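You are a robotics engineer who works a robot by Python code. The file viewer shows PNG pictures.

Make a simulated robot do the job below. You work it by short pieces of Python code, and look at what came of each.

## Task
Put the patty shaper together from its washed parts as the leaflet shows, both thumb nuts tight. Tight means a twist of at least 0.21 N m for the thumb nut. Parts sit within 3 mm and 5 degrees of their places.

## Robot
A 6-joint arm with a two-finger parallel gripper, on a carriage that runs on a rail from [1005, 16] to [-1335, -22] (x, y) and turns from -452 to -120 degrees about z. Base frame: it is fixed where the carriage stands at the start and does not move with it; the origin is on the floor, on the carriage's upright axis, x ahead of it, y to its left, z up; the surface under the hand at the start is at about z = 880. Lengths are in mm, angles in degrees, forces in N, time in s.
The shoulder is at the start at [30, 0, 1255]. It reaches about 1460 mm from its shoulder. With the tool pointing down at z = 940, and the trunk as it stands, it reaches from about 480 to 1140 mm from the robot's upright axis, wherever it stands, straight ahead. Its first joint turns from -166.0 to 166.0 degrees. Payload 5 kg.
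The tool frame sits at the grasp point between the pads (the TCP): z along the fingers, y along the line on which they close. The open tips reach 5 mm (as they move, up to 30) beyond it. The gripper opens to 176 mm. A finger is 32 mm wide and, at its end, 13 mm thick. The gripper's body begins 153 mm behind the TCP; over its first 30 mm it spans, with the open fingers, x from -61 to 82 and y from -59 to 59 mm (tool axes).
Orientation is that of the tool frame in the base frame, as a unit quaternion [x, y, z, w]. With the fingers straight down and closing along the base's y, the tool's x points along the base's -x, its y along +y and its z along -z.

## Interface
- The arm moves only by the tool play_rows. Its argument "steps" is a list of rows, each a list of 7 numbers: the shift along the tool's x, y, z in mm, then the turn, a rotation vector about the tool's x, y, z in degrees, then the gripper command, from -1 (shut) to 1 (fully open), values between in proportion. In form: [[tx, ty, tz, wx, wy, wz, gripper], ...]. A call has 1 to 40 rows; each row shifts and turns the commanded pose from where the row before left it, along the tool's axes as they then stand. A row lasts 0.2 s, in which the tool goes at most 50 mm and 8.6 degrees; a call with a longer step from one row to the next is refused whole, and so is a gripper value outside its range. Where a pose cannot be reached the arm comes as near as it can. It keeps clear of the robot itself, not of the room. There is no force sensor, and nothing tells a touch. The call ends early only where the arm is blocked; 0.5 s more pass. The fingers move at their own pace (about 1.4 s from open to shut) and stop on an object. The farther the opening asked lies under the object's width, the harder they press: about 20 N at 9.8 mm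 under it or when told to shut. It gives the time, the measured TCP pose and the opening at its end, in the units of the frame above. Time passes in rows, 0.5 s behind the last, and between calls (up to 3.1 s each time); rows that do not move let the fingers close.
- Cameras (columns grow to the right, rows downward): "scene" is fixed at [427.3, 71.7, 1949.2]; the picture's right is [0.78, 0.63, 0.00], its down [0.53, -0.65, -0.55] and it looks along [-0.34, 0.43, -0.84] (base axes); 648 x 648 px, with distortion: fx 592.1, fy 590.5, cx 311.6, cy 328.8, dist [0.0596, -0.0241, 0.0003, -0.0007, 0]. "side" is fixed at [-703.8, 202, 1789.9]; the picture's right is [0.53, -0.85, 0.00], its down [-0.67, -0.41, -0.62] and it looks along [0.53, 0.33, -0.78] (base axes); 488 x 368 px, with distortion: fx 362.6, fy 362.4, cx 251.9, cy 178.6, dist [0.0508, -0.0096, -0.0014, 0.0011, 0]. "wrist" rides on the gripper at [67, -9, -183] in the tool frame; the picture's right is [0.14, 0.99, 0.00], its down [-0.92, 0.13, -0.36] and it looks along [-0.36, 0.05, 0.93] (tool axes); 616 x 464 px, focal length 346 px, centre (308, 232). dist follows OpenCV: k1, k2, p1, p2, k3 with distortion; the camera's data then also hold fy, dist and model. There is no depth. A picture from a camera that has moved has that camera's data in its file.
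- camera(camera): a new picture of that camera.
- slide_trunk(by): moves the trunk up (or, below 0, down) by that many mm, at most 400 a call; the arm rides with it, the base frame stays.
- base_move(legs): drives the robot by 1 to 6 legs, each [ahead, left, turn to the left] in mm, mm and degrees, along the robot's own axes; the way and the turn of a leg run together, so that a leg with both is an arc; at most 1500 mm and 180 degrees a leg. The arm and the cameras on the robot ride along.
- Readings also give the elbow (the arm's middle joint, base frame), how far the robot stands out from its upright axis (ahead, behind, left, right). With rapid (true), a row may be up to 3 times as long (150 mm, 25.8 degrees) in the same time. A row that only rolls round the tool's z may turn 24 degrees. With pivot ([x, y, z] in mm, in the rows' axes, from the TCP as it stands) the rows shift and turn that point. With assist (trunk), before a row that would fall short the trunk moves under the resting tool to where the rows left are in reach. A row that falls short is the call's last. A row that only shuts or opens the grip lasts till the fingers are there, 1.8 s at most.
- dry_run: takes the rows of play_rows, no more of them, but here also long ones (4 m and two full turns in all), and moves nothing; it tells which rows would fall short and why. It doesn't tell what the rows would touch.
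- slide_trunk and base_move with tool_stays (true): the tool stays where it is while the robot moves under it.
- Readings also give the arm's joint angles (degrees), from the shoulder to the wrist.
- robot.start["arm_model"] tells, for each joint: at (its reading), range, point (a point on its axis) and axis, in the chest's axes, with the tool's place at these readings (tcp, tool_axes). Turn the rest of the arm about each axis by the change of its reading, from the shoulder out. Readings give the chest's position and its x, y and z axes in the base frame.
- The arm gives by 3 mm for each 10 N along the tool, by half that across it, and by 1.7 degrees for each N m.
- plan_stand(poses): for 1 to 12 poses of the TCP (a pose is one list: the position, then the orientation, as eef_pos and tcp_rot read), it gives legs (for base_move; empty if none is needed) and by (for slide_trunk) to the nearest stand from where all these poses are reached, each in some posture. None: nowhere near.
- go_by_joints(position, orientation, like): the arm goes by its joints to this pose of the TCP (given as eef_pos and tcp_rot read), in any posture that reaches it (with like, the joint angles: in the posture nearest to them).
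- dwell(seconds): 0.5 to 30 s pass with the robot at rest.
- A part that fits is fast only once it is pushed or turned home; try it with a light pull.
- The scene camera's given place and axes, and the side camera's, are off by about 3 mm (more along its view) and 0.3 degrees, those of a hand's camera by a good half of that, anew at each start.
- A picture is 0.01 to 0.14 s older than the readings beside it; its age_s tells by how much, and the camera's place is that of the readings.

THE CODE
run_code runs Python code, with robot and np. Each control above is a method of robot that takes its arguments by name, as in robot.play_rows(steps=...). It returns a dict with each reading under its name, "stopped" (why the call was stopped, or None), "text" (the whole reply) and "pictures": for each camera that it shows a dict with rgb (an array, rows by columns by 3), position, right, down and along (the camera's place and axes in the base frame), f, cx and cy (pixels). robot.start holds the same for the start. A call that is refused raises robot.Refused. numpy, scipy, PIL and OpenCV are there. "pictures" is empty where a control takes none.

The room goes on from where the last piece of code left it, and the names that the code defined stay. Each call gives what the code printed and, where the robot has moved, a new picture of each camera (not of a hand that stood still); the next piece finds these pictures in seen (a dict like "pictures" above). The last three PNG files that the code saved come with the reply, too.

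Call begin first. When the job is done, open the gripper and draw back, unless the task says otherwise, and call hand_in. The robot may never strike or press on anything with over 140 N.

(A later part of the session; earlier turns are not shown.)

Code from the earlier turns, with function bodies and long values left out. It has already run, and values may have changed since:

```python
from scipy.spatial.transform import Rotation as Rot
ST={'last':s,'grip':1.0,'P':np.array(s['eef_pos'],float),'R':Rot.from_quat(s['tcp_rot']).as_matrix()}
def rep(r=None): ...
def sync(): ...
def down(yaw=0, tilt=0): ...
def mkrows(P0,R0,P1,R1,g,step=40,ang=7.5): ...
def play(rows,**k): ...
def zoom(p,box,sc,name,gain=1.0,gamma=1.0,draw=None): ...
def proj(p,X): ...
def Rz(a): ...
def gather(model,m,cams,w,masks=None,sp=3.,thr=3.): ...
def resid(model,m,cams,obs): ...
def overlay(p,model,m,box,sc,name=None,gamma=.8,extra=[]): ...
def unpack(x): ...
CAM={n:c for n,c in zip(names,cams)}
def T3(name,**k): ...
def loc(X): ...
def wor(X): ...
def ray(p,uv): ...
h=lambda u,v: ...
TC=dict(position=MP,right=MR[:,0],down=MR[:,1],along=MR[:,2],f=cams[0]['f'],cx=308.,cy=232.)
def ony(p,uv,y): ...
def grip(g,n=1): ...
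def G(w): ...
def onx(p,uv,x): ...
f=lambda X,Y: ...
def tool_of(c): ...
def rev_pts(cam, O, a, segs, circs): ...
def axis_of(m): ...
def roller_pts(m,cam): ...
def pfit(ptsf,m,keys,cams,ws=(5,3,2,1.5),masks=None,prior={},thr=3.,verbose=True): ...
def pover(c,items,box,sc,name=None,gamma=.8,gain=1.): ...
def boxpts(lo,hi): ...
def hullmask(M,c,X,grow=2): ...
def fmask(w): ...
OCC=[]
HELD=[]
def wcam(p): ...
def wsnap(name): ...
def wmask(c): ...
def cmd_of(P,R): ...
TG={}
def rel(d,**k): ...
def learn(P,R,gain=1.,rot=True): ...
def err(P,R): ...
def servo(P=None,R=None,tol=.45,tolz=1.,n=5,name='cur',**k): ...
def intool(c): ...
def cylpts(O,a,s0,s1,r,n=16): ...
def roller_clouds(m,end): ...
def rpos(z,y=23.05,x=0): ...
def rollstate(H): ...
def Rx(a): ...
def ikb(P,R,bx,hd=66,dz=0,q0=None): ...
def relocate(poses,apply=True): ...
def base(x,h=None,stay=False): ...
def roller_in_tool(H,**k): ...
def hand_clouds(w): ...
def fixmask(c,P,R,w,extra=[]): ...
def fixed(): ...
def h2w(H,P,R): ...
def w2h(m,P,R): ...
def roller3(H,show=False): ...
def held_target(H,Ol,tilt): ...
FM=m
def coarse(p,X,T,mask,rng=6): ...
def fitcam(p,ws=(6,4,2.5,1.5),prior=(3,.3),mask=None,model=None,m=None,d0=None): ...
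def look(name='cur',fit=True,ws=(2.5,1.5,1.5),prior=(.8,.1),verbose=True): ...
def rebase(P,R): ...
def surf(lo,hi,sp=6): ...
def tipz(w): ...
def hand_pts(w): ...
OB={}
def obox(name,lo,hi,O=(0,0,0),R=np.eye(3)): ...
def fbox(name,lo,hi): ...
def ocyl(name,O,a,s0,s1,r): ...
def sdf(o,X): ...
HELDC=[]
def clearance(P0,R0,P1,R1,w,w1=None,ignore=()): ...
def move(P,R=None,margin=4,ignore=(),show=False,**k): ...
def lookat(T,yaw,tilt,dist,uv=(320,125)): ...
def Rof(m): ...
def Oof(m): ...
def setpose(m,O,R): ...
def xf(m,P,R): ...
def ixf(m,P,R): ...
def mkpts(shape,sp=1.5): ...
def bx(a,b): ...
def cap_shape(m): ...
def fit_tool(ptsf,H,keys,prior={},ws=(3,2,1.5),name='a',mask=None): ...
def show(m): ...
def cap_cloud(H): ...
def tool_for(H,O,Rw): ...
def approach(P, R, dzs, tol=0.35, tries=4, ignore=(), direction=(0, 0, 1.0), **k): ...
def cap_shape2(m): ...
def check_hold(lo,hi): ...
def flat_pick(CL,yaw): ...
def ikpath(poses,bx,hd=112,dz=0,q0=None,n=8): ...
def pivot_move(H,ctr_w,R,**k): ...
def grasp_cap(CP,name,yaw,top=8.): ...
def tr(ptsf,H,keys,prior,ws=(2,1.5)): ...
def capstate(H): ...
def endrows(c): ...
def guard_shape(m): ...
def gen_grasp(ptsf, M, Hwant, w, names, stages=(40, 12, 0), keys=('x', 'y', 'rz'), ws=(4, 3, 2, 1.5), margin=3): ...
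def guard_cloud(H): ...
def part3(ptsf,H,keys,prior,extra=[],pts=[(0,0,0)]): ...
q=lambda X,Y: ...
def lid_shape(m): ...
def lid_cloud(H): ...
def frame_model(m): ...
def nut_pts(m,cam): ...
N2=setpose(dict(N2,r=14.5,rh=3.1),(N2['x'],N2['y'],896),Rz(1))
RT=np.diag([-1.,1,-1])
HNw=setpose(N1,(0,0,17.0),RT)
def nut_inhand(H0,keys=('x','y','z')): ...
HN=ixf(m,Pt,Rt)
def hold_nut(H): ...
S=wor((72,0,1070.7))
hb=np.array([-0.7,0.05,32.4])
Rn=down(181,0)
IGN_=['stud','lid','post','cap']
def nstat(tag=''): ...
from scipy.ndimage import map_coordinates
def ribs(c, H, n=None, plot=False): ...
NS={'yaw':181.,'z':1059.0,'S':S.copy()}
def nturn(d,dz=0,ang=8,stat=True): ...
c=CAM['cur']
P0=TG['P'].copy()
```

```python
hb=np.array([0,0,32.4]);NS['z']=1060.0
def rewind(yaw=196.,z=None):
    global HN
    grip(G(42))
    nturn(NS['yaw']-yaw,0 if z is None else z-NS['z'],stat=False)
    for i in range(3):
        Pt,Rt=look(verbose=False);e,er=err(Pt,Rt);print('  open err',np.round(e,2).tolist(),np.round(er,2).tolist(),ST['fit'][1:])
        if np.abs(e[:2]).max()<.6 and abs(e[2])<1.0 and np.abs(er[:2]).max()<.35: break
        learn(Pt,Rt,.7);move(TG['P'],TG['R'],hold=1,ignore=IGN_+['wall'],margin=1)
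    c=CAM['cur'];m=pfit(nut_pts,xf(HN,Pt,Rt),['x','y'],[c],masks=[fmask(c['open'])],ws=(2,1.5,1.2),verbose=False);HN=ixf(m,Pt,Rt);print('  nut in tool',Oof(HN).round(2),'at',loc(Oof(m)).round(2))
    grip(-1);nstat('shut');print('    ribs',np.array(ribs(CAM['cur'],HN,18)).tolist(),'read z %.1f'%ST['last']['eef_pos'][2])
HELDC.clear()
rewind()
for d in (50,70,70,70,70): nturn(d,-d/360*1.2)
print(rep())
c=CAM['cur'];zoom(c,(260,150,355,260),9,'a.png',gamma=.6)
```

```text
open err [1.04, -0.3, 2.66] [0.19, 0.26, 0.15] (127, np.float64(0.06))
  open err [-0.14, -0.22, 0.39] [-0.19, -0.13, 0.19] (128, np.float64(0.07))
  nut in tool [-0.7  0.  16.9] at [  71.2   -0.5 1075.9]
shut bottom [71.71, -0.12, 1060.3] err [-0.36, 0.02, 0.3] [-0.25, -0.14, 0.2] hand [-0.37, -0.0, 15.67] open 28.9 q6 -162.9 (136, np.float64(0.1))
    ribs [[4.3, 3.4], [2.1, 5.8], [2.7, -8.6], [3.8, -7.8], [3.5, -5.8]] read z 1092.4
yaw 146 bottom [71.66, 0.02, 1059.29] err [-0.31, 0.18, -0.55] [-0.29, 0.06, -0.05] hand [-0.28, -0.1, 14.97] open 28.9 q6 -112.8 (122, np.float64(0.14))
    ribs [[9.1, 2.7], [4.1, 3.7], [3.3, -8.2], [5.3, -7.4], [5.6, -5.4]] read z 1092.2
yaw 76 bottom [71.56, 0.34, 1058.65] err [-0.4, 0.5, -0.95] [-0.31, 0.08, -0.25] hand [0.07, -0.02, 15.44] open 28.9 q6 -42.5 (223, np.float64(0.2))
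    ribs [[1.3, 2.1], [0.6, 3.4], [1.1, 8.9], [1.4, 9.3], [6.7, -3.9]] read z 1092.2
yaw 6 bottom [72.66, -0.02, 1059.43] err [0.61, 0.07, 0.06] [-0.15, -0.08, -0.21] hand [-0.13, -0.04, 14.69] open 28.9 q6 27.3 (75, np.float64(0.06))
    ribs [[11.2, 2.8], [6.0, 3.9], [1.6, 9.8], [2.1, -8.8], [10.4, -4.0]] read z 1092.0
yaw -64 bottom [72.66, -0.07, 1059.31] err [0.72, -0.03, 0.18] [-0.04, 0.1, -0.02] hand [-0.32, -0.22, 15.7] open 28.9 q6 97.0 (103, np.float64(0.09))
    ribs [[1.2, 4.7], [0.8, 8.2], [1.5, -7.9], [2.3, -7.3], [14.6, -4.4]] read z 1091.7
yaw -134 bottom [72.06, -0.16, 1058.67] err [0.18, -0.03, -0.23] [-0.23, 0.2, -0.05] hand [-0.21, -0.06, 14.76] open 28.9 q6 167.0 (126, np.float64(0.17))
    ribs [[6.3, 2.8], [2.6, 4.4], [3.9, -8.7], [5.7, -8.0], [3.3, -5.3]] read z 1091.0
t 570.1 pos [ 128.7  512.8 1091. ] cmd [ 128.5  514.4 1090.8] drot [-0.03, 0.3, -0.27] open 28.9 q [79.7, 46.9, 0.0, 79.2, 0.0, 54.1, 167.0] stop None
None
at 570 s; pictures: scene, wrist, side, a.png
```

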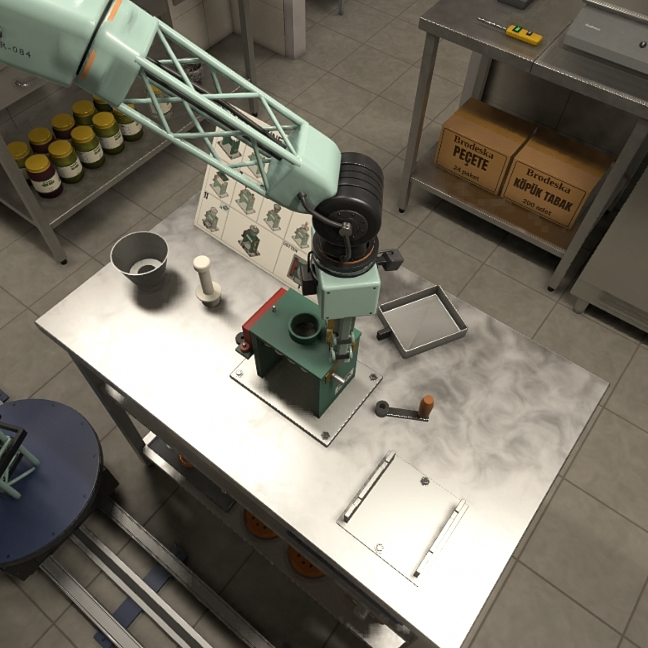

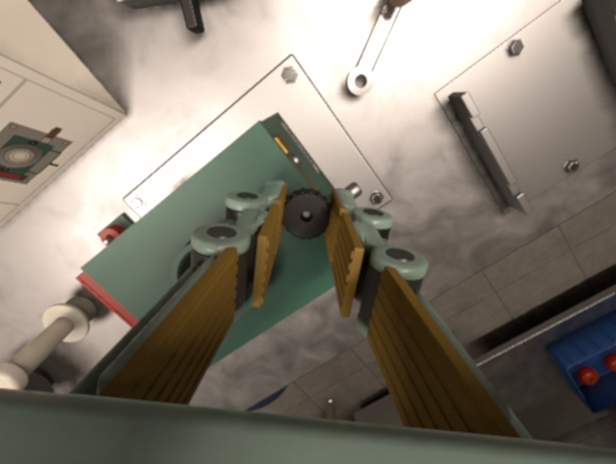

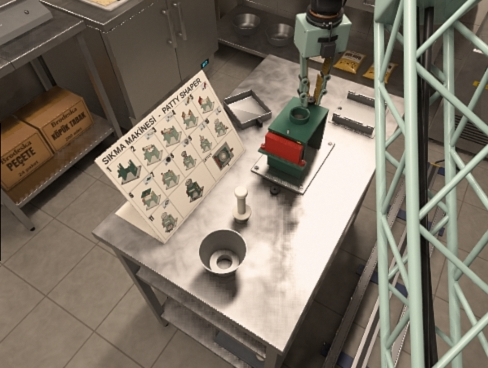

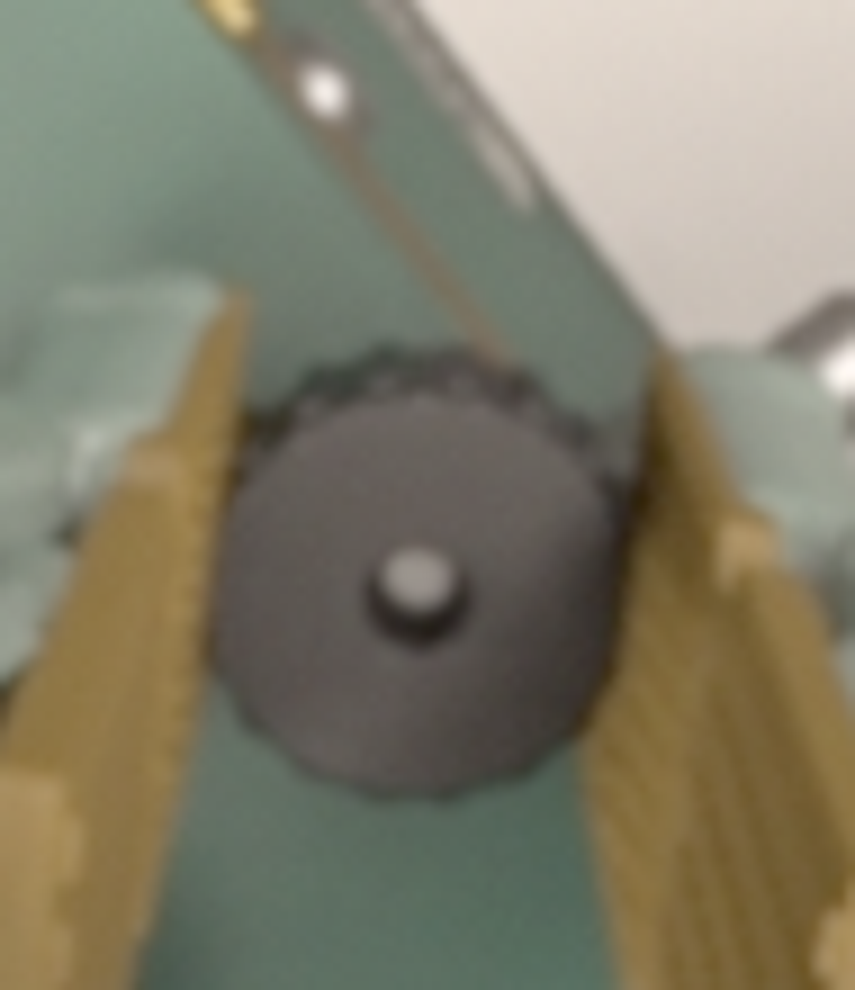

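```python
def phase():
    r=ribs(CAM['cur'],HN,18);z=sum(a*np.exp(1j*np.radians((p-o)*18)) for (a,p),o in zip(r,(7.5,8.5,-3.6,-3.2,0.)));return np.degrees(np.angle(z))/18
def stroke(steps,pitch=1.25):
    p0=phase();sl=0
    for d in steps:
        nturn(d,-d/360*pitch);p=phase();dp=(p-p0+10)%20-10;print('    PHASE %.1f change %.1f'%(p,dp));p0=p
        if abs(dp)>3: print('SLIP');return True
    return False
rewind(z=1058.8)
stroke((50,50,50,50,50,50,30))
print(rep())
c=CAM['cur'];zoom(c,(260,150,355,260),9,'a.png',gamma=.6)
```

```text
open err [-0.54, 0.92, 1.71] [-0.13, -0.31, 0.28] (130, np.float64(0.07))
  open err [0.62, -0.05, -0.71] [-0.15, -0.18, 0.02] (127, np.float64(0.06))
  open err [0.3, 0.08, 0.55] [0.32, 0.08, 0.05] (139, np.float64(0.06))
  nut in tool [-1.3  0.2 16.9] at [  71.1   -0.3 1074.8]
shut bottom [72.3, 0.1, 1059.22] err [0.34, -0.06, 0.42] [0.3, 0.07, 0.08] hand [-0.99, -0.09, 15.55] open 28.7 q6 -163.5 (135, np.float64(0.08))
    ribs [[5.0, -7.7], [1.6, -5.7], [3.2, 1.2], [4.4, 1.7], [3.1, 5.7]] read z 1091.3
yaw 146 bottom [72.23, -0.26, 1058.13] err [0.3, -0.46, -0.5] [0.36, 0.11, -0.05] hand [-0.86, -0.18, 14.9] open 28.7 q6 -113.4 (125, np.float64(0.15))
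    ribs [[6.7, -8.0], [1.9, -6.6], [3.7, 1.2], [5.3, 1.7], [4.7, 5.9]] read z 1091.2
    PHASE 5.0 change -0.1
yaw 96 bottom [71.9, -0.27, 1058.34] err [-0.01, -0.32, -0.11] [0.08, 0.16, -0.13] hand [-0.29, 0.09, 14.44] open 28.7 q6 -63.1 (214, np.float64(0.26))
    ribs [[3.3, 2.4], [1.9, 2.2], [1.2, 0.2], [1.7, -0.7], [6.6, 5.6]] read z 1091.0
    PHASE 5.4 change 0.4
yaw 46 bottom [71.58, -0.33, 1057.99] err [-0.3, -0.36, -0.29] [0.04, 0.19, -0.06] hand [-1.02, 0.03, 15.92] open 28.7 q6 -13.2 (100, np.float64(0.16))
    ribs [[8.8, -7.9], [4.5, -6.6], [1.9, -0.1], [2.4, 0.7], [11.3, 4.7]] read z 1090.6
    PHASE 4.6 change -0.8
yaw -4 bottom [70.65, -0.13, 1058.67] err [-1.1, -0.33, 0.56] [0.32, 0.45, -0.33] hand [-0.95, -0.21, 15.79] open 28.7 q6 36.8 (73, np.float64(0.16))
    ribs [[13.5, -7.7], [8.0, -7.3], [0.8, 0.7], [2.1, 1.5], [16.7, 5.5]] read z 1090.4
    PHASE 5.0 change 0.4
yaw -54 bottom [72.35, 0.54, 1058.89] err [0.47, 0.33, 0.96] [0.37, 0.22, 0.05] hand [-0.9, 0.04, 15.45] open 28.7 q6 86.5 (91, np.float64(0.07))
    ribs [[2.4, -8.0], [1.6, -8.3], [0.9, 2.2], [2.0, 1.9], [19.0, 8.9]] read z 1090.9
    PHASE 7.9 change 3.0
yaw -104 bottom [72.33, 0.27, 1058.38] err [0.42, 0.2, 0.62] [0.13, 0.16, 0.12] hand [-0.63, -0.09, 15.07] open 28.7 q6 136.5 (193, np.float64(0.23))
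    ribs [[5.1, -7.6], [2.1, -5.6], [7.1, 2.4], [9.6, 2.9], [3.8, 5.8]] read z 1090.7
    PHASE 5.8 change -2.1
yaw -134 bottom [72.26, 0.34, 1058.31] err [0.29, 0.2, 0.65] [0.26, 0.08, 0.01] hand [-0.55, -0.06, 14.62] open 28.7 q6 166.6 (125, np.float64(0.13))
    ribs [[4.2, -7.7], [2.0, -6.3], [3.4, 1.1], [5.2, 1.4], [2.7, 6.1]] read z 1090.7
    PHASE 5.0 change -0.8
t 594.3 pos [ 129.6  512.7 1090.7] cmd [ 128.4  513.8 1088.9] drot [0.18, -0.12, 0.2] open 28.7 q [79.8, 46.8, 0.0, 79.6, 0.4, 53.6, 166.6] stop None
None
at 594 s; pictures: scene, wrist, side, a.png
```

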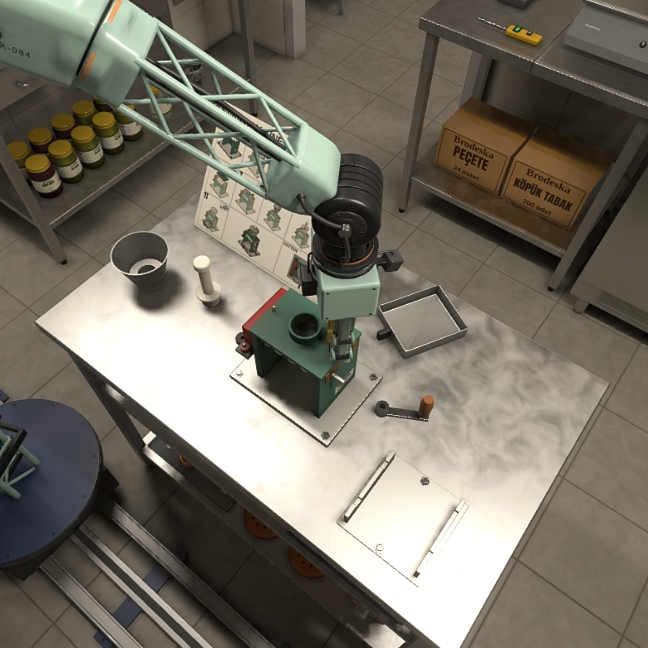

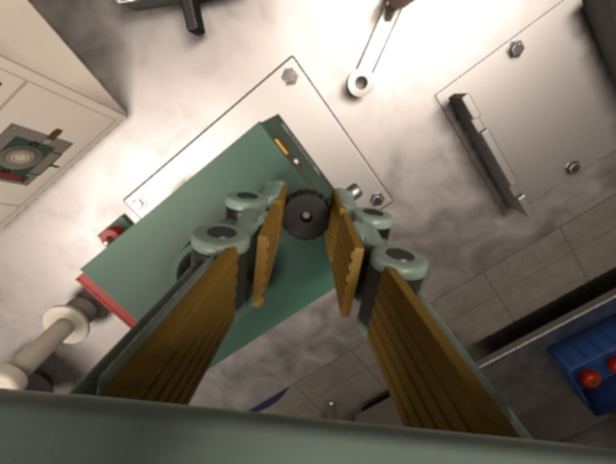

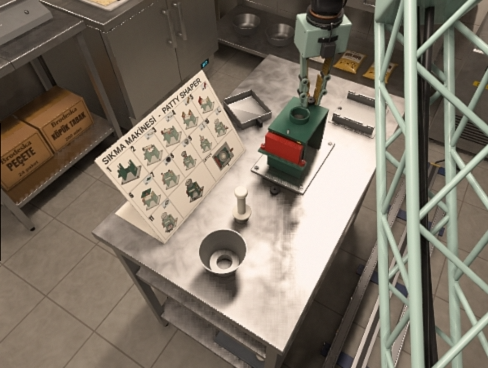

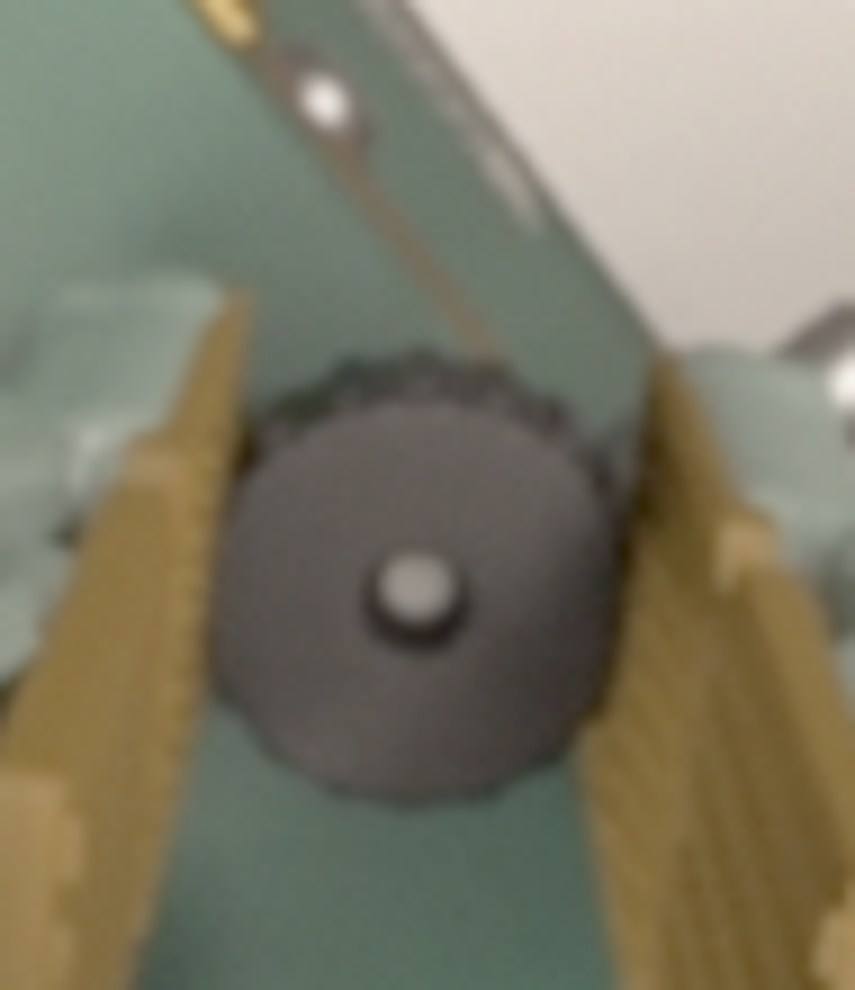

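```python
def stroke(steps,pitch=1.0,thr=4):
    p0=phase();sl=0
    for d in steps:
        nturn(d,-d/360*pitch,stat=False);Pt,Rt=look(verbose=False);e,er=err(Pt,Rt);p=phase();dp=(p-p0+10)%20-10;r=ST['last']
        rr=Rot.from_matrix(Rot.from_quat(r['tcp_rot']).as_matrix()@ST['R'].T).as_rotvec(degrees=True)
        print(' yaw %.0f bottom'%NS['yaw'],np.round(loc(Pt+Rt@hb),1).tolist(),'lag cam %.2f read %.2f'%(er[2],rr[2]),'open',r['opening'],'z %.1f'%r['eef_pos'][2],'phase %.1f change %.1f'%(p,dp),[q_[1] for q_ in np.array(ribs(CAM['cur'],HN,18)).tolist()]);p0=p
        if abs(dp)>thr: print('SLIP');return True
    return False
rewind(z=1058.0)
stroke((50,50,50,50,50,50,30))
print(rep())
c=CAM['cur'];zoom(c,(260,150,355,260),9,'a.png',gamma=.6)
```

```text
open err [0.2, 0.11, 1.65] [0.32, 0.08, 0.12] (139, np.float64(0.07))
  open err [0.19, 0.07, 0.22] [0.34, 0.1, 0.03] (141, np.float64(0.06))
  nut in tool [-1.3  0.1 16.9] at [  71.    -0.2 1073.7]
shut bottom [71.89, -0.11, 1057.72] err [0.0, 0.02, -0.28] [-0.24, 0.19, 0.06] hand [-0.58, -0.03, 14.81] open 28.6 q6 -163.1 (136, np.float64(0.1))
    ribs [[4.7, 3.1], [2.3, 4.2], [1.8, -8.4], [3.6, -7.7], [4.5, -4.7]] read z 1088.1
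 yaw 146 bottom [72.0, -0.1, 1056.8] lag cam 0.03 read 0.15 open 28.6 z 1090.2 phase -4.6 change -0.1 [2.7, 3.3, -7.7, -6.9, -4.7]
 yaw 96 bottom [71.7, 0.2, 1056.6] lag cam 0.04 read 0.14 open 28.6 z 1090.1 phase -1.8 change 2.8 [-7.2, -7.4, -6.0, -4.1, -4.5]
 yaw 46 bottom [71.9, -0.0, 1056.6] lag cam -0.04 read 0.28 open 28.6 z 1089.9 phase -4.5 change -2.7 [2.8, 3.9, 8.7, -8.5, -4.2]
 yaw -4 bottom [73.5, 0.0, 1057.3] lag cam 0.44 read 0.68 open 28.6 z 1089.8 phase -4.8 change -0.3 [2.7, 3.1, 4.7, -7.1, -4.5]
 yaw -54 bottom [72.7, 0.1, 1057.4] lag cam 0.28 read 0.48 open 28.6 z 1089.8 phase -7.0 change -2.1 [2.8, 2.5, -2.3, -6.3, -7.7]
 yaw -104 bottom [72.3, -0.1, 1056.8] lag cam 0.34 read 0.58 open 28.6 z 1088.9 phase -4.7 change 2.2 [3.5, 4.3, -9.1, -8.5, -4.5]
 yaw -134 bottom [72.2, -0.0, 1056.5] lag cam 0.43 read 0.64 open 28.6 z 1088.9 phase -4.6 change 0.1 [3.0, 3.1, -8.0, -7.3, -4.7]
t 618.3 pos [ 129.3  512.1 1088.9] cmd [ 128.3  513.7 1087.1] drot [0.02, 0.27, 0.64] open 28.6 q [79.8, 47.0, 0.0, 79.3, 0.2, 54.1, 166.3] stop None
None
at 618 s; pictures: scene, wrist, side, a.png
```

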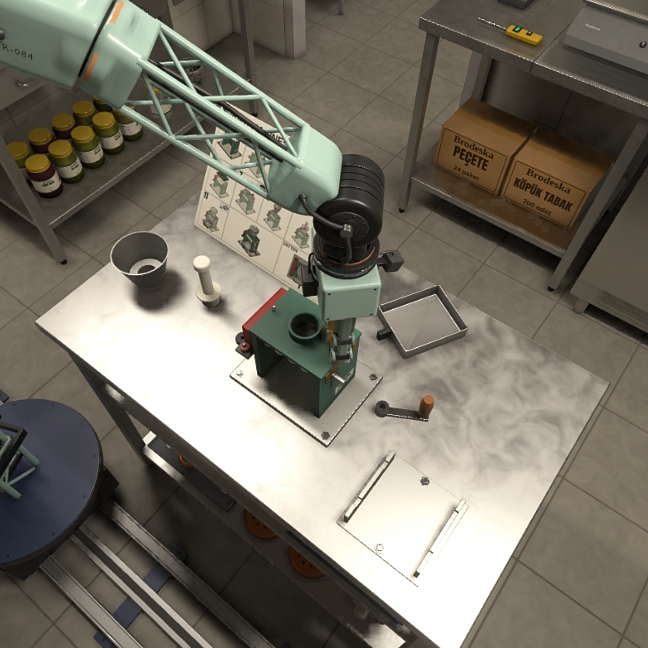

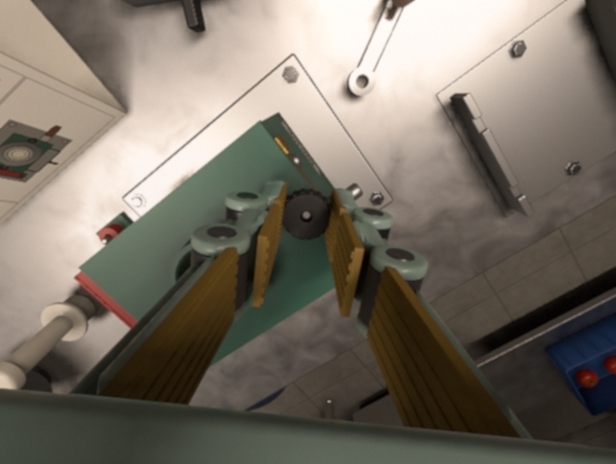

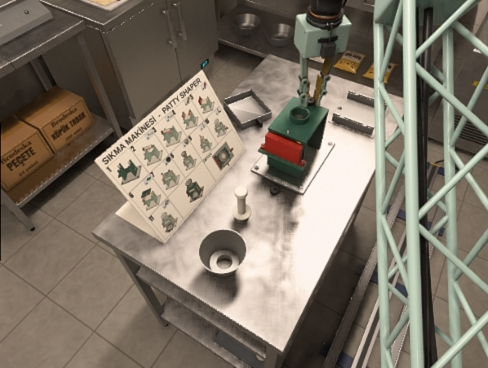

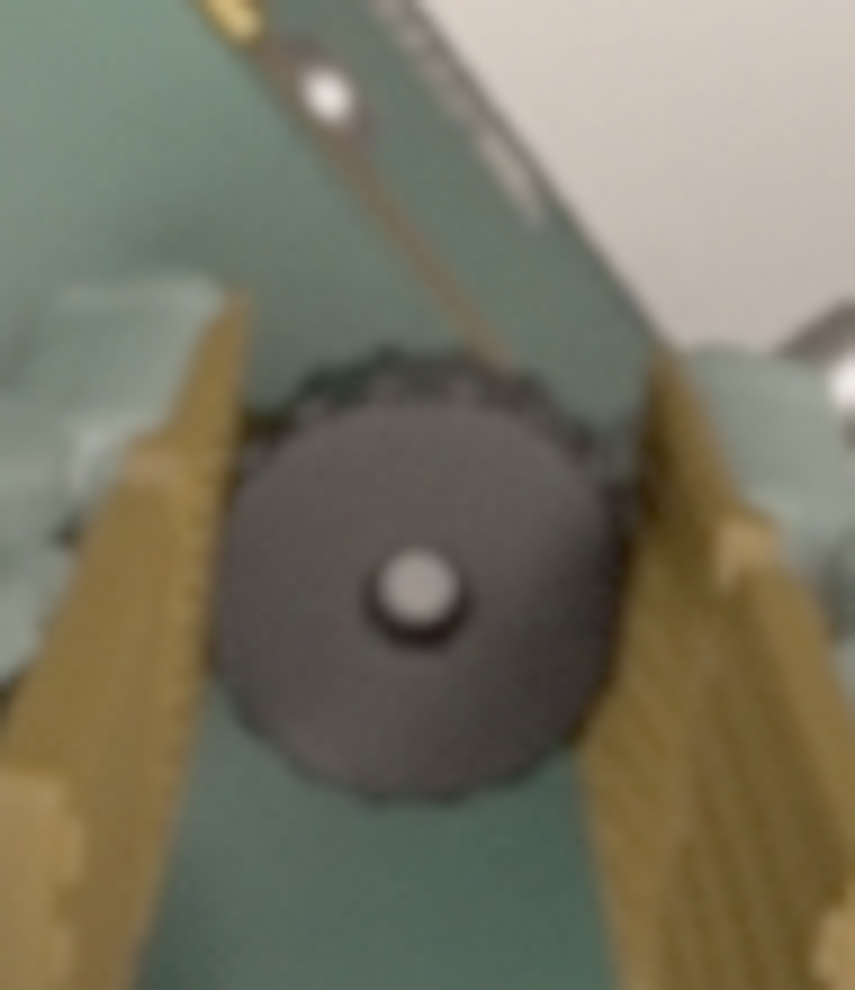

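```python
rewind(z=1057.2)
stroke((10,10,10,30,30,30),pitch=0.5)
print(rep())
c=CAM['cur'];zoom(c,(260,150,355,260),9,'a.png',gamma=.6)
```

```text
open err [0.17, 0.17, 0.81] [-0.23, 0.31, 0.24] (135, np.float64(0.1))
  nut in tool [-0.8  0.3 16.9] at [  71.4   -0.4 1073.5]
shut bottom [71.87, -0.09, 1057.93] err [0.05, 0.03, 0.73] [-0.22, 0.32, 0.27] hand [-0.06, -0.13, 13.96] open 28.6 q6 -163.3 (136, np.float64(0.11))
    ribs [[4.6, -7.5], [2.0, -6.4], [2.5, 1.7], [3.9, 1.9], [3.8, 6.7]] read z 1090.1
 yaw 186 bottom [72.0, -0.2, 1057.9] lag cam 0.28 read 0.54 open 28.6 z 1090.0 phase 5.3 change -0.1 [-7.5, -7.0, 1.5, 1.9, 6.5]
 yaw 176 bottom [71.9, -0.1, 1056.9] lag cam 0.09 read 0.33 open 28.6 z 1090.0 phase 5.4 change 0.1 [-7.8, -8.0, 2.4, 2.4, 6.6]
 yaw 166 bottom [71.9, -0.0, 1057.2] lag cam 0.34 read 0.45 open 28.6 z 1089.9 phase 5.1 change -0.3 [-8.1, -8.1, 2.1, 2.0, 6.6]
 yaw 136 bottom [71.8, 0.1, 1057.3] lag cam 0.34 read 0.43 open 28.6 z 1089.8 phase 5.2 change 0.2 [-8.2, -7.5, 2.2, 2.4, 6.9]
 yaw 106 bottom [72.0, 0.1, 1057.3] lag cam 0.22 read 0.40 open 28.6 z 1089.7 phase 6.0 change 0.8 [-7.3, -4.4, 1.3, 2.2, 6.7]
 yaw 76 bottom [71.8, 0.2, 1056.7] lag cam 0.50 read 0.58 open 28.6 z 1089.6 phase 6.8 change 0.8 [-0.1, 0.4, 6.0, 6.2, 5.9]
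t 635.4 pos [ 129.6  511.9 1089.6] cmd [ 128.3  513.7 1087.1] drot [-0.16, -0.06, 0.58] open 28.6 q [79.7, 46.9, 0.0, 79.3, 0.1, 54.0, -43.6] stop None
None
at 635 s; pictures: scene, wrist, side, a.png
```

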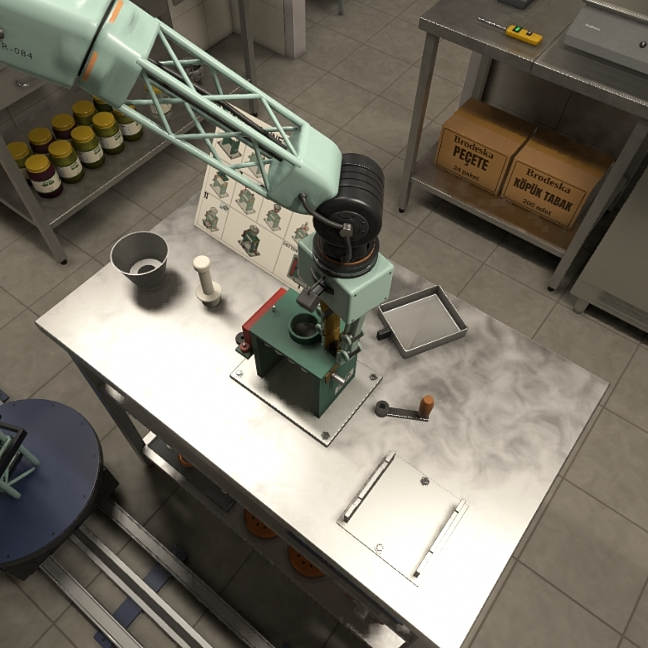

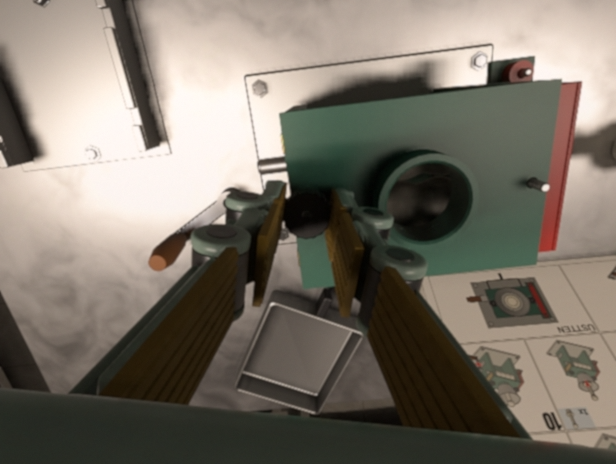

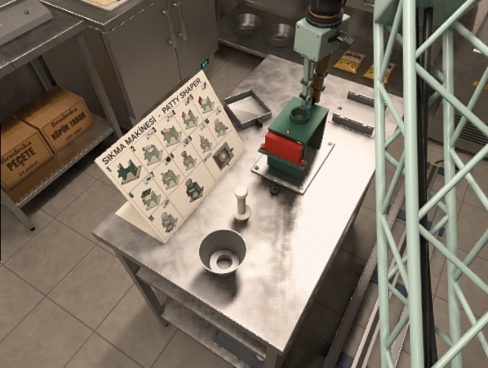

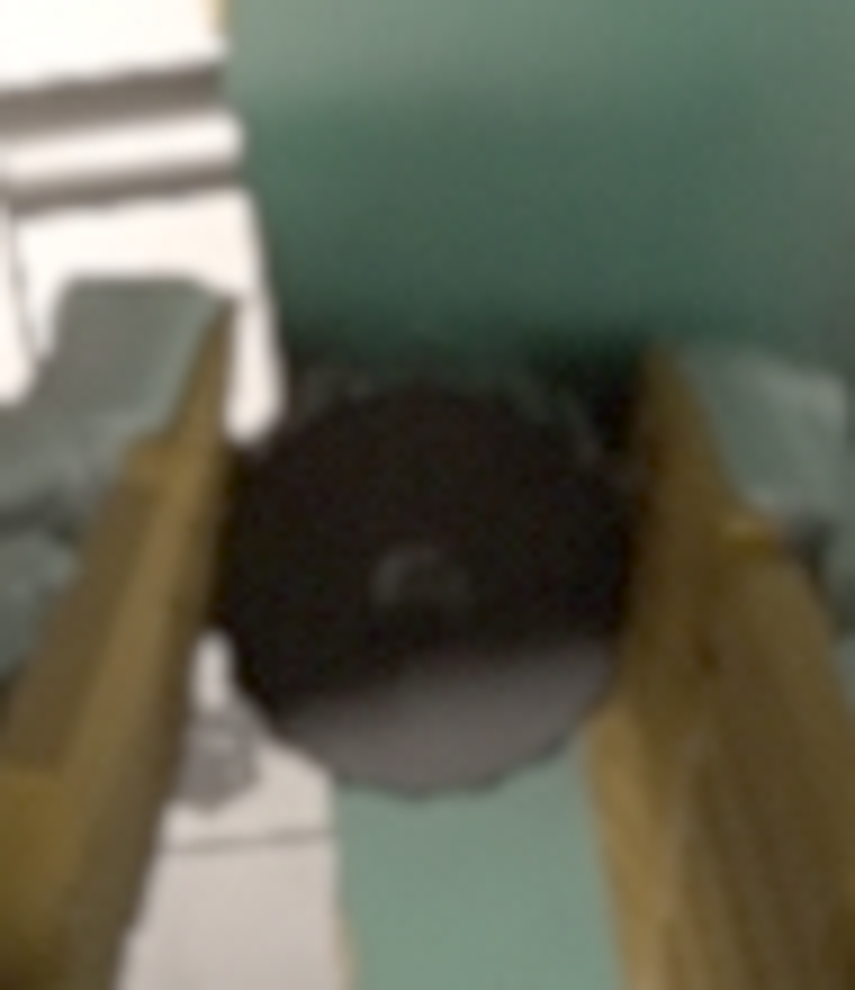

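```python
stroke((30,30,30,30,30,30,30),pitch=0.5)
print(rep())
c=CAM['cur'];zoom(c,(260,150,355,260),9,'a.png',gamma=.6)
```

```text
yaw 46 bottom [71.9, 0.1, 1057.0] lag cam 0.52 read 0.64 open 28.6 z 1089.6 phase 4.3 change -2.6 [-7.8, -7.2, -1.1, 1.0, 4.1]
 yaw 16 bottom [71.6, -0.1, 1056.8] lag cam 0.76 read 0.78 open 28.6 z 1089.4 phase 3.9 change -0.4 [-8.4, -7.9, -2.6, 0.6, -6.3]
 yaw -14 bottom [71.9, -0.1, 1057.0] lag cam 0.72 read 1.02 open 28.6 z 1088.2 phase -1.0 change -4.9 [5.8, 5.9, -4.2, -3.9, 0.2]
SLIP
t 638.9 pos [ 129.5  511.8 1088.2] cmd [ 128.3  513.7 1087. ] drot [0.01, -0.02, 1.02] open 28.6 q [79.8, 47.0, 0.0, 79.3, 0.2, 53.9, 46.0] stop None
None
at 639 s; pictures: scene, wrist, side, a.png
```

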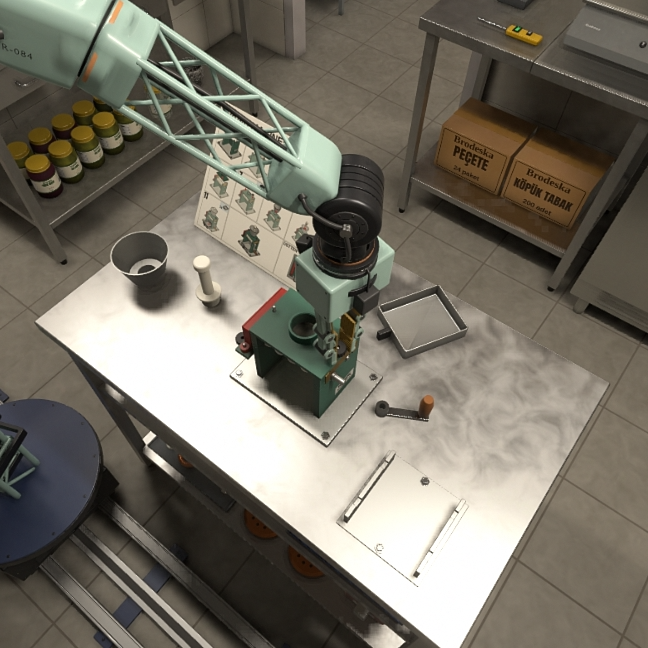

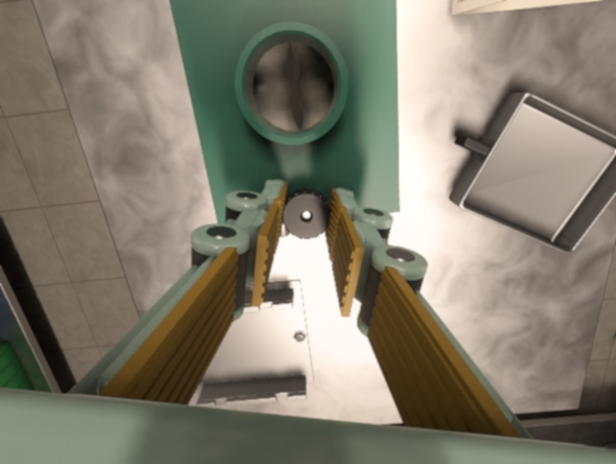

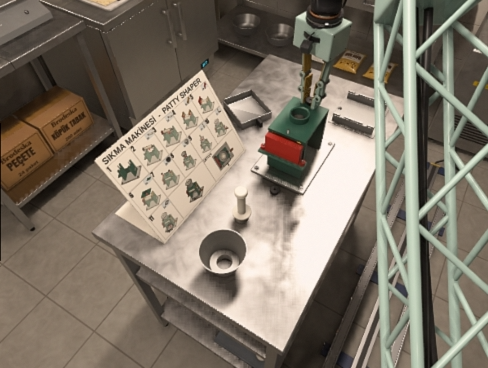

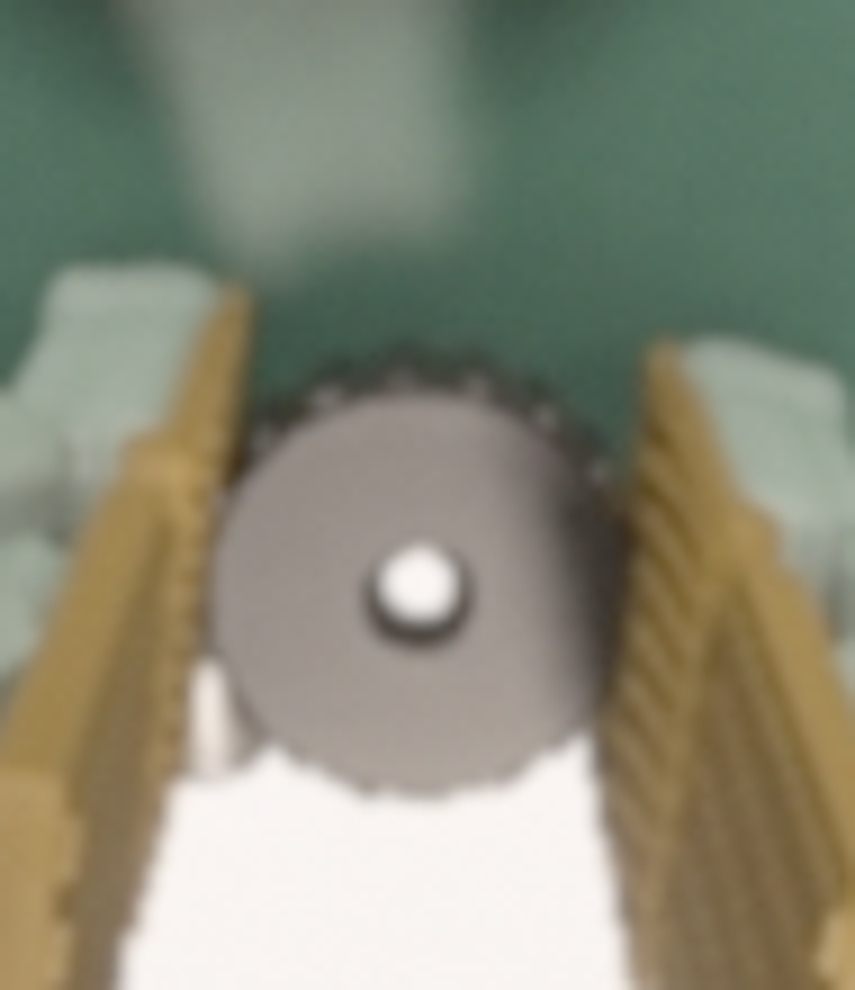

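```python
stroke((6,6,6,6),pitch=0.,thr=99)
print(rep())
def yawread():
    r=ST['last'];return Rot.from_matrix(Rot.from_quat(r['tcp_rot']).as_matrix()@ST['R'].T).as_rotvec(degrees=True)[2]
Pt,Rt=look(verbose=False);a0=(err(Pt,Rt)[1][2],yawread(),ST['last']['joint angles'])
grip(G(42),2);Pt,Rt=look(verbose=False);a1=(err(Pt,Rt)[1][2],yawread(),ST['last']['joint angles']);print(a0,a1,phase())
c=CAM['cur'];zoom(c,(260,150,355,260),9,'a.png',gamma=.6)
```

```text
yaw -20 bottom [72.3, 0.1, 1057.3] lag cam 0.67 read 0.89 open 28.6 z 1088.2 phase -6.3 change -5.2 [0.4, 0.4, 9.5, -10.0, -4.6]
 yaw -26 bottom [73.2, -0.3, 1057.4] lag cam 0.61 read 0.82 open 28.0 z 1088.9 phase -9.1 change -2.9 [-0.5, -4.9, -6.1, -6.7, -9.3]
 yaw -32 bottom [73.3, -0.5, 1057.2] lag cam 0.88 read 1.01 open 28.0 z 1088.9 phase 3.2 change -7.7 [-6.2, -5.9, -6.0, -4.0, 1.4]
 yaw -38 bottom [74.0, -0.5, 1057.2] lag cam 0.81 read 1.03 open 28.0 z 1088.9 phase 7.1 change 4.0 [-6.7, -6.3, -5.8, -3.1, 8.4]
t 641.5 pos [ 129.4  511.7 1088.9] cmd [ 128.3  513.7 1087. ] drot [-0.23, -0.17, 1.03] open 28.0 q [79.7, 46.9, 0.0, 79.5, -0.1, 53.7, 70.3] stop None
None
(np.float64(0.8044947610491243), np.float64(1.031704979761657), [79.7, 46.9, 0.0, 79.5, -0.1, 53.7, 70.3]) (np.float64(0.24201776676743497), np.float64(0.4150670137296337), [79.7, 46.8, 0.0, 79.6, -0.1, 53.7, 70.8]) 4.678335309761726
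at 643 s; pictures: scene, wrist, side, a.png
```

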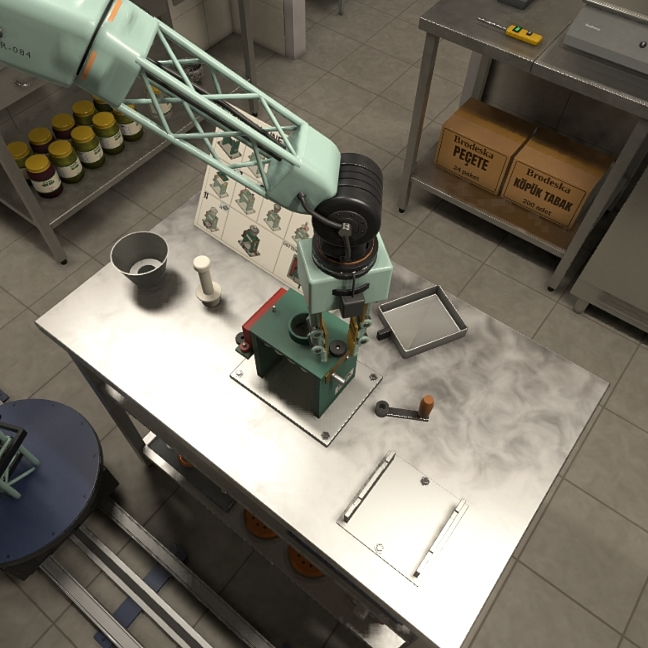

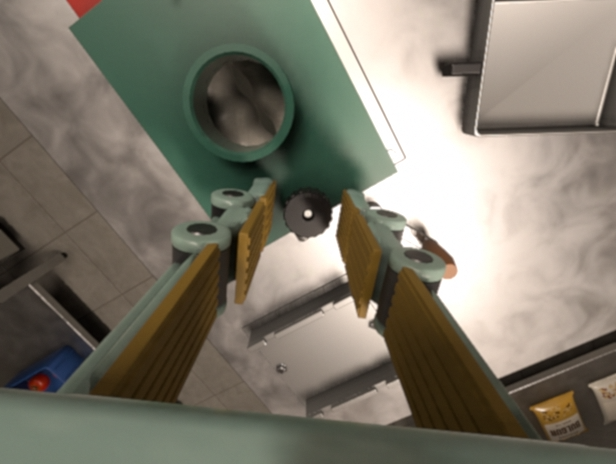

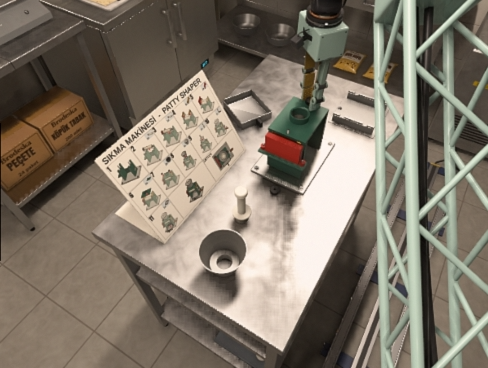

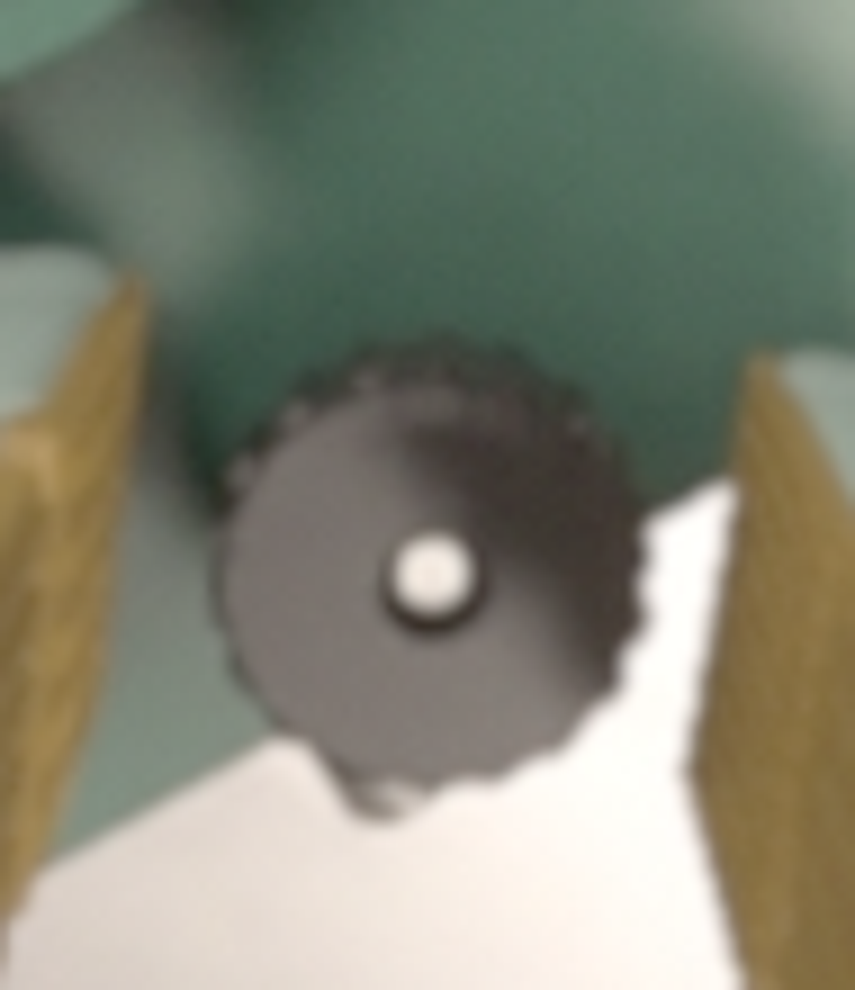

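```python
HELD.clear();HELDC.clear()
move(TG['P']+[0,0,55],step=15,ignore=IGN_+['wall'],margin=1)
ocyl('nutR',wor((72,0,0)),(0,0,1),1056,1072.5,15)
OCC.append(np.array([wor((72+15.5*np.cos(t),15.5*np.sin(t),z)) for t in np.arange(16)*np.pi/8 for z in (1056,1073)]))
move(np.array([-115,492,1145.]),down(1,0),step=35,g=G(48))
move(np.array([-110,494,1020.]),down(1,0),step=30,show=True)
H,c=gen_grasp(nut_pts,N2,HNw,48,['nut2'],stages=(35,12,0),keys=('x','y'),ws=(3,2,1.5),margin=1.5)
Pt,Rt=look();print(err(Pt,Rt))
zoom(CAM['cur'],(230,150,390,290),6,'a.png',gamma=.6);print(rep())
```

```text
clear [(40.0, 'ledge'), (42.4, 'guard2'), (45.9, 'guard'), (50.4, 'gearB')]
 in tool ([-0.84, 2.5, 51.42], [-179.88, 0.12, -179.86]) want [ 0.  0. 52.]
 in tool ([1.12, 0.58, 29.23], [-179.84, 0.29, -179.85]) want [ 0.  0. 29.]
 in tool ([-0.87, 0.15, 17.67], [179.85, -0.14, -179.78]) want [ 0.  0. 17.]
cur tool [-103.07, 495.37, 912.34] -cmd [0.34, -3.27, 1.42] rot-cmd [-0.1, -0.1, 0.68] ([-0.32, -0.03, -1.33], 39, np.float64(0.54))
(array([-1. ,  1.4, -0.7]), array([ 0.1, -0.2,  0.2]))
t 651.6 pos [-102.4  494.2  912.7] cmd [-103.4  498.6  910.9] drot [-0.24, -0.04, 0.72] open 48.0 q [70.7, 46.5, 0.0, 112.4, 0.1, 20.9, 40.6] stop None
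None
at 652 s; pictures: scene, wrist, side, a.png
```

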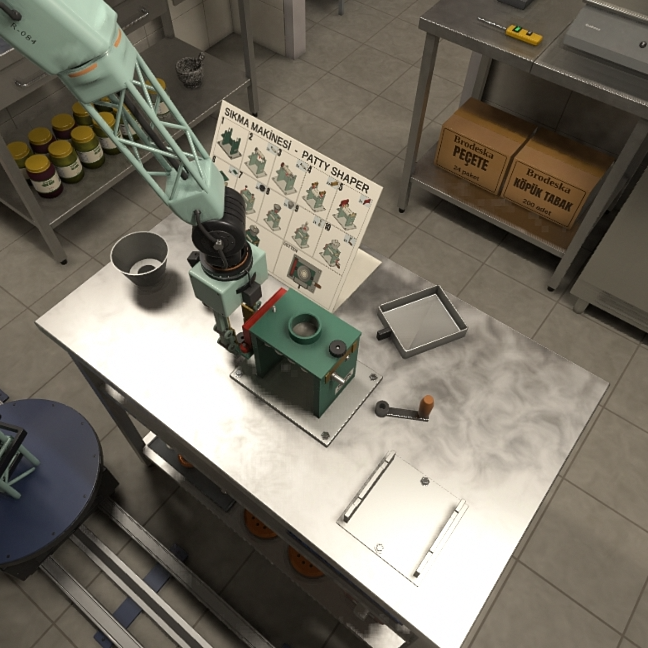

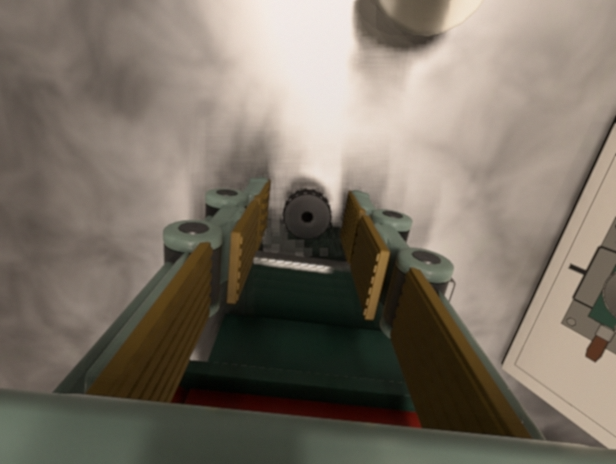

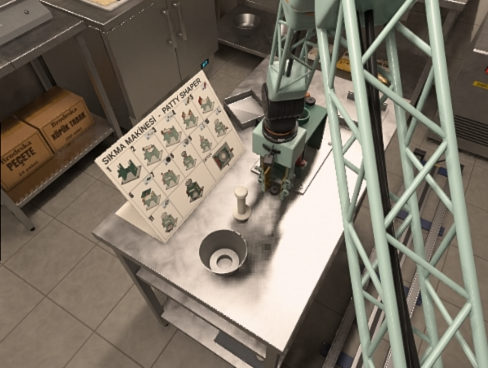

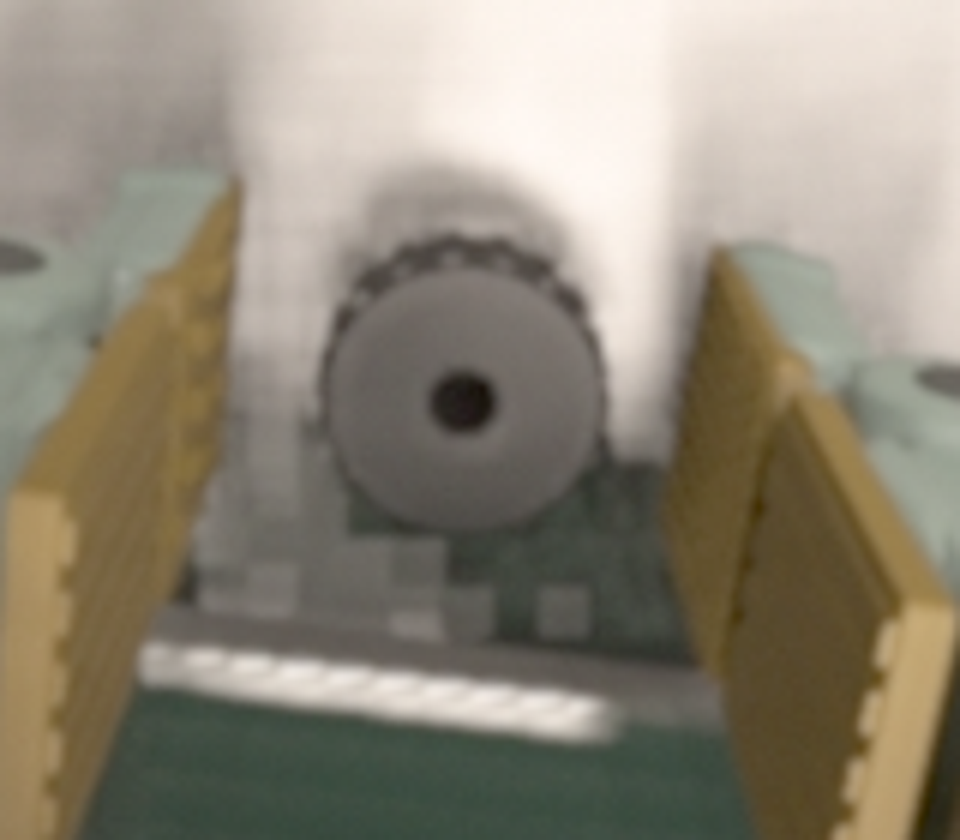

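```python
grip(-1);print(rep())
del OB['nut2']
rel([-3,0,25],step=8,hold=1,margin=0);check_hold(24,32)
HN,m,c=nut_inhand(dict(setpose(HN,(-.9,.1,17.0),RT),r=14.3,rh=3.4,h=13.),('x','y'))
hold_nut(HN)
move(np.array([-112,494,1135.]),down(1,0),step=20,hold=0);check_hold(24,32)
S=wor((-72,0,1070.7))
move(np.array([-70,490,1140.]),down(95,0),step=20,ang=7);check_hold(24,32)
move(np.array([S[0],S[1],1135.]),down(196,0),step=20,ang=7,hold=2);check_hold(24,32)
Pt,Rt=look();HN,m,c=nut_inhand(HN,('x','y'))
overlay(CAM['cur'],frame_model,FM,(150,0,470,320),3,'b.png');pover(c,[(nut_pts,m)],(260,170,355,260),10,'a.png',gamma=.6)
print(rep(),ST['last']["joints allow a turn about the tool's z of"])
```

```text
t 652.4 pos [-102.5  494.1  912.9] cmd [-103.4  498.6  910.9] drot [-0.13, -0.15, 0.72] open 28.8 q [70.7, 46.5, 0.0, 112.4, 0.1, 20.9, 40.6] stop None
None
in hand ([-1.01, 0.09, 17.0], [-180.0, 0.0, -180.0]) open 28.8
cur tool [-15.95, 511.96, 1137.99] -cmd [0.26, -2.6, 5.07] rot-cmd [0.03, 0.06, 0.55] ([1.2, -0.62, 1.48], 103, np.float64(0.09))
in hand ([-1.12, 0.06, 17.0], [180.0, 0.0, 180.0]) open 28.8
t 663.1 pos [ -15.9  512.5 1137.4] cmd [ -16.2  514.6 1132.9] drot [-0.12, -0.02, 0.56] open 28.8 q [74.1, 35.6, 0.0, 97.0, 0.2, 47.2, -157.7] stop None
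None [330.0, -10.0]
at 663 s; pictures: scene, wrist, side, b.png, a.png
```

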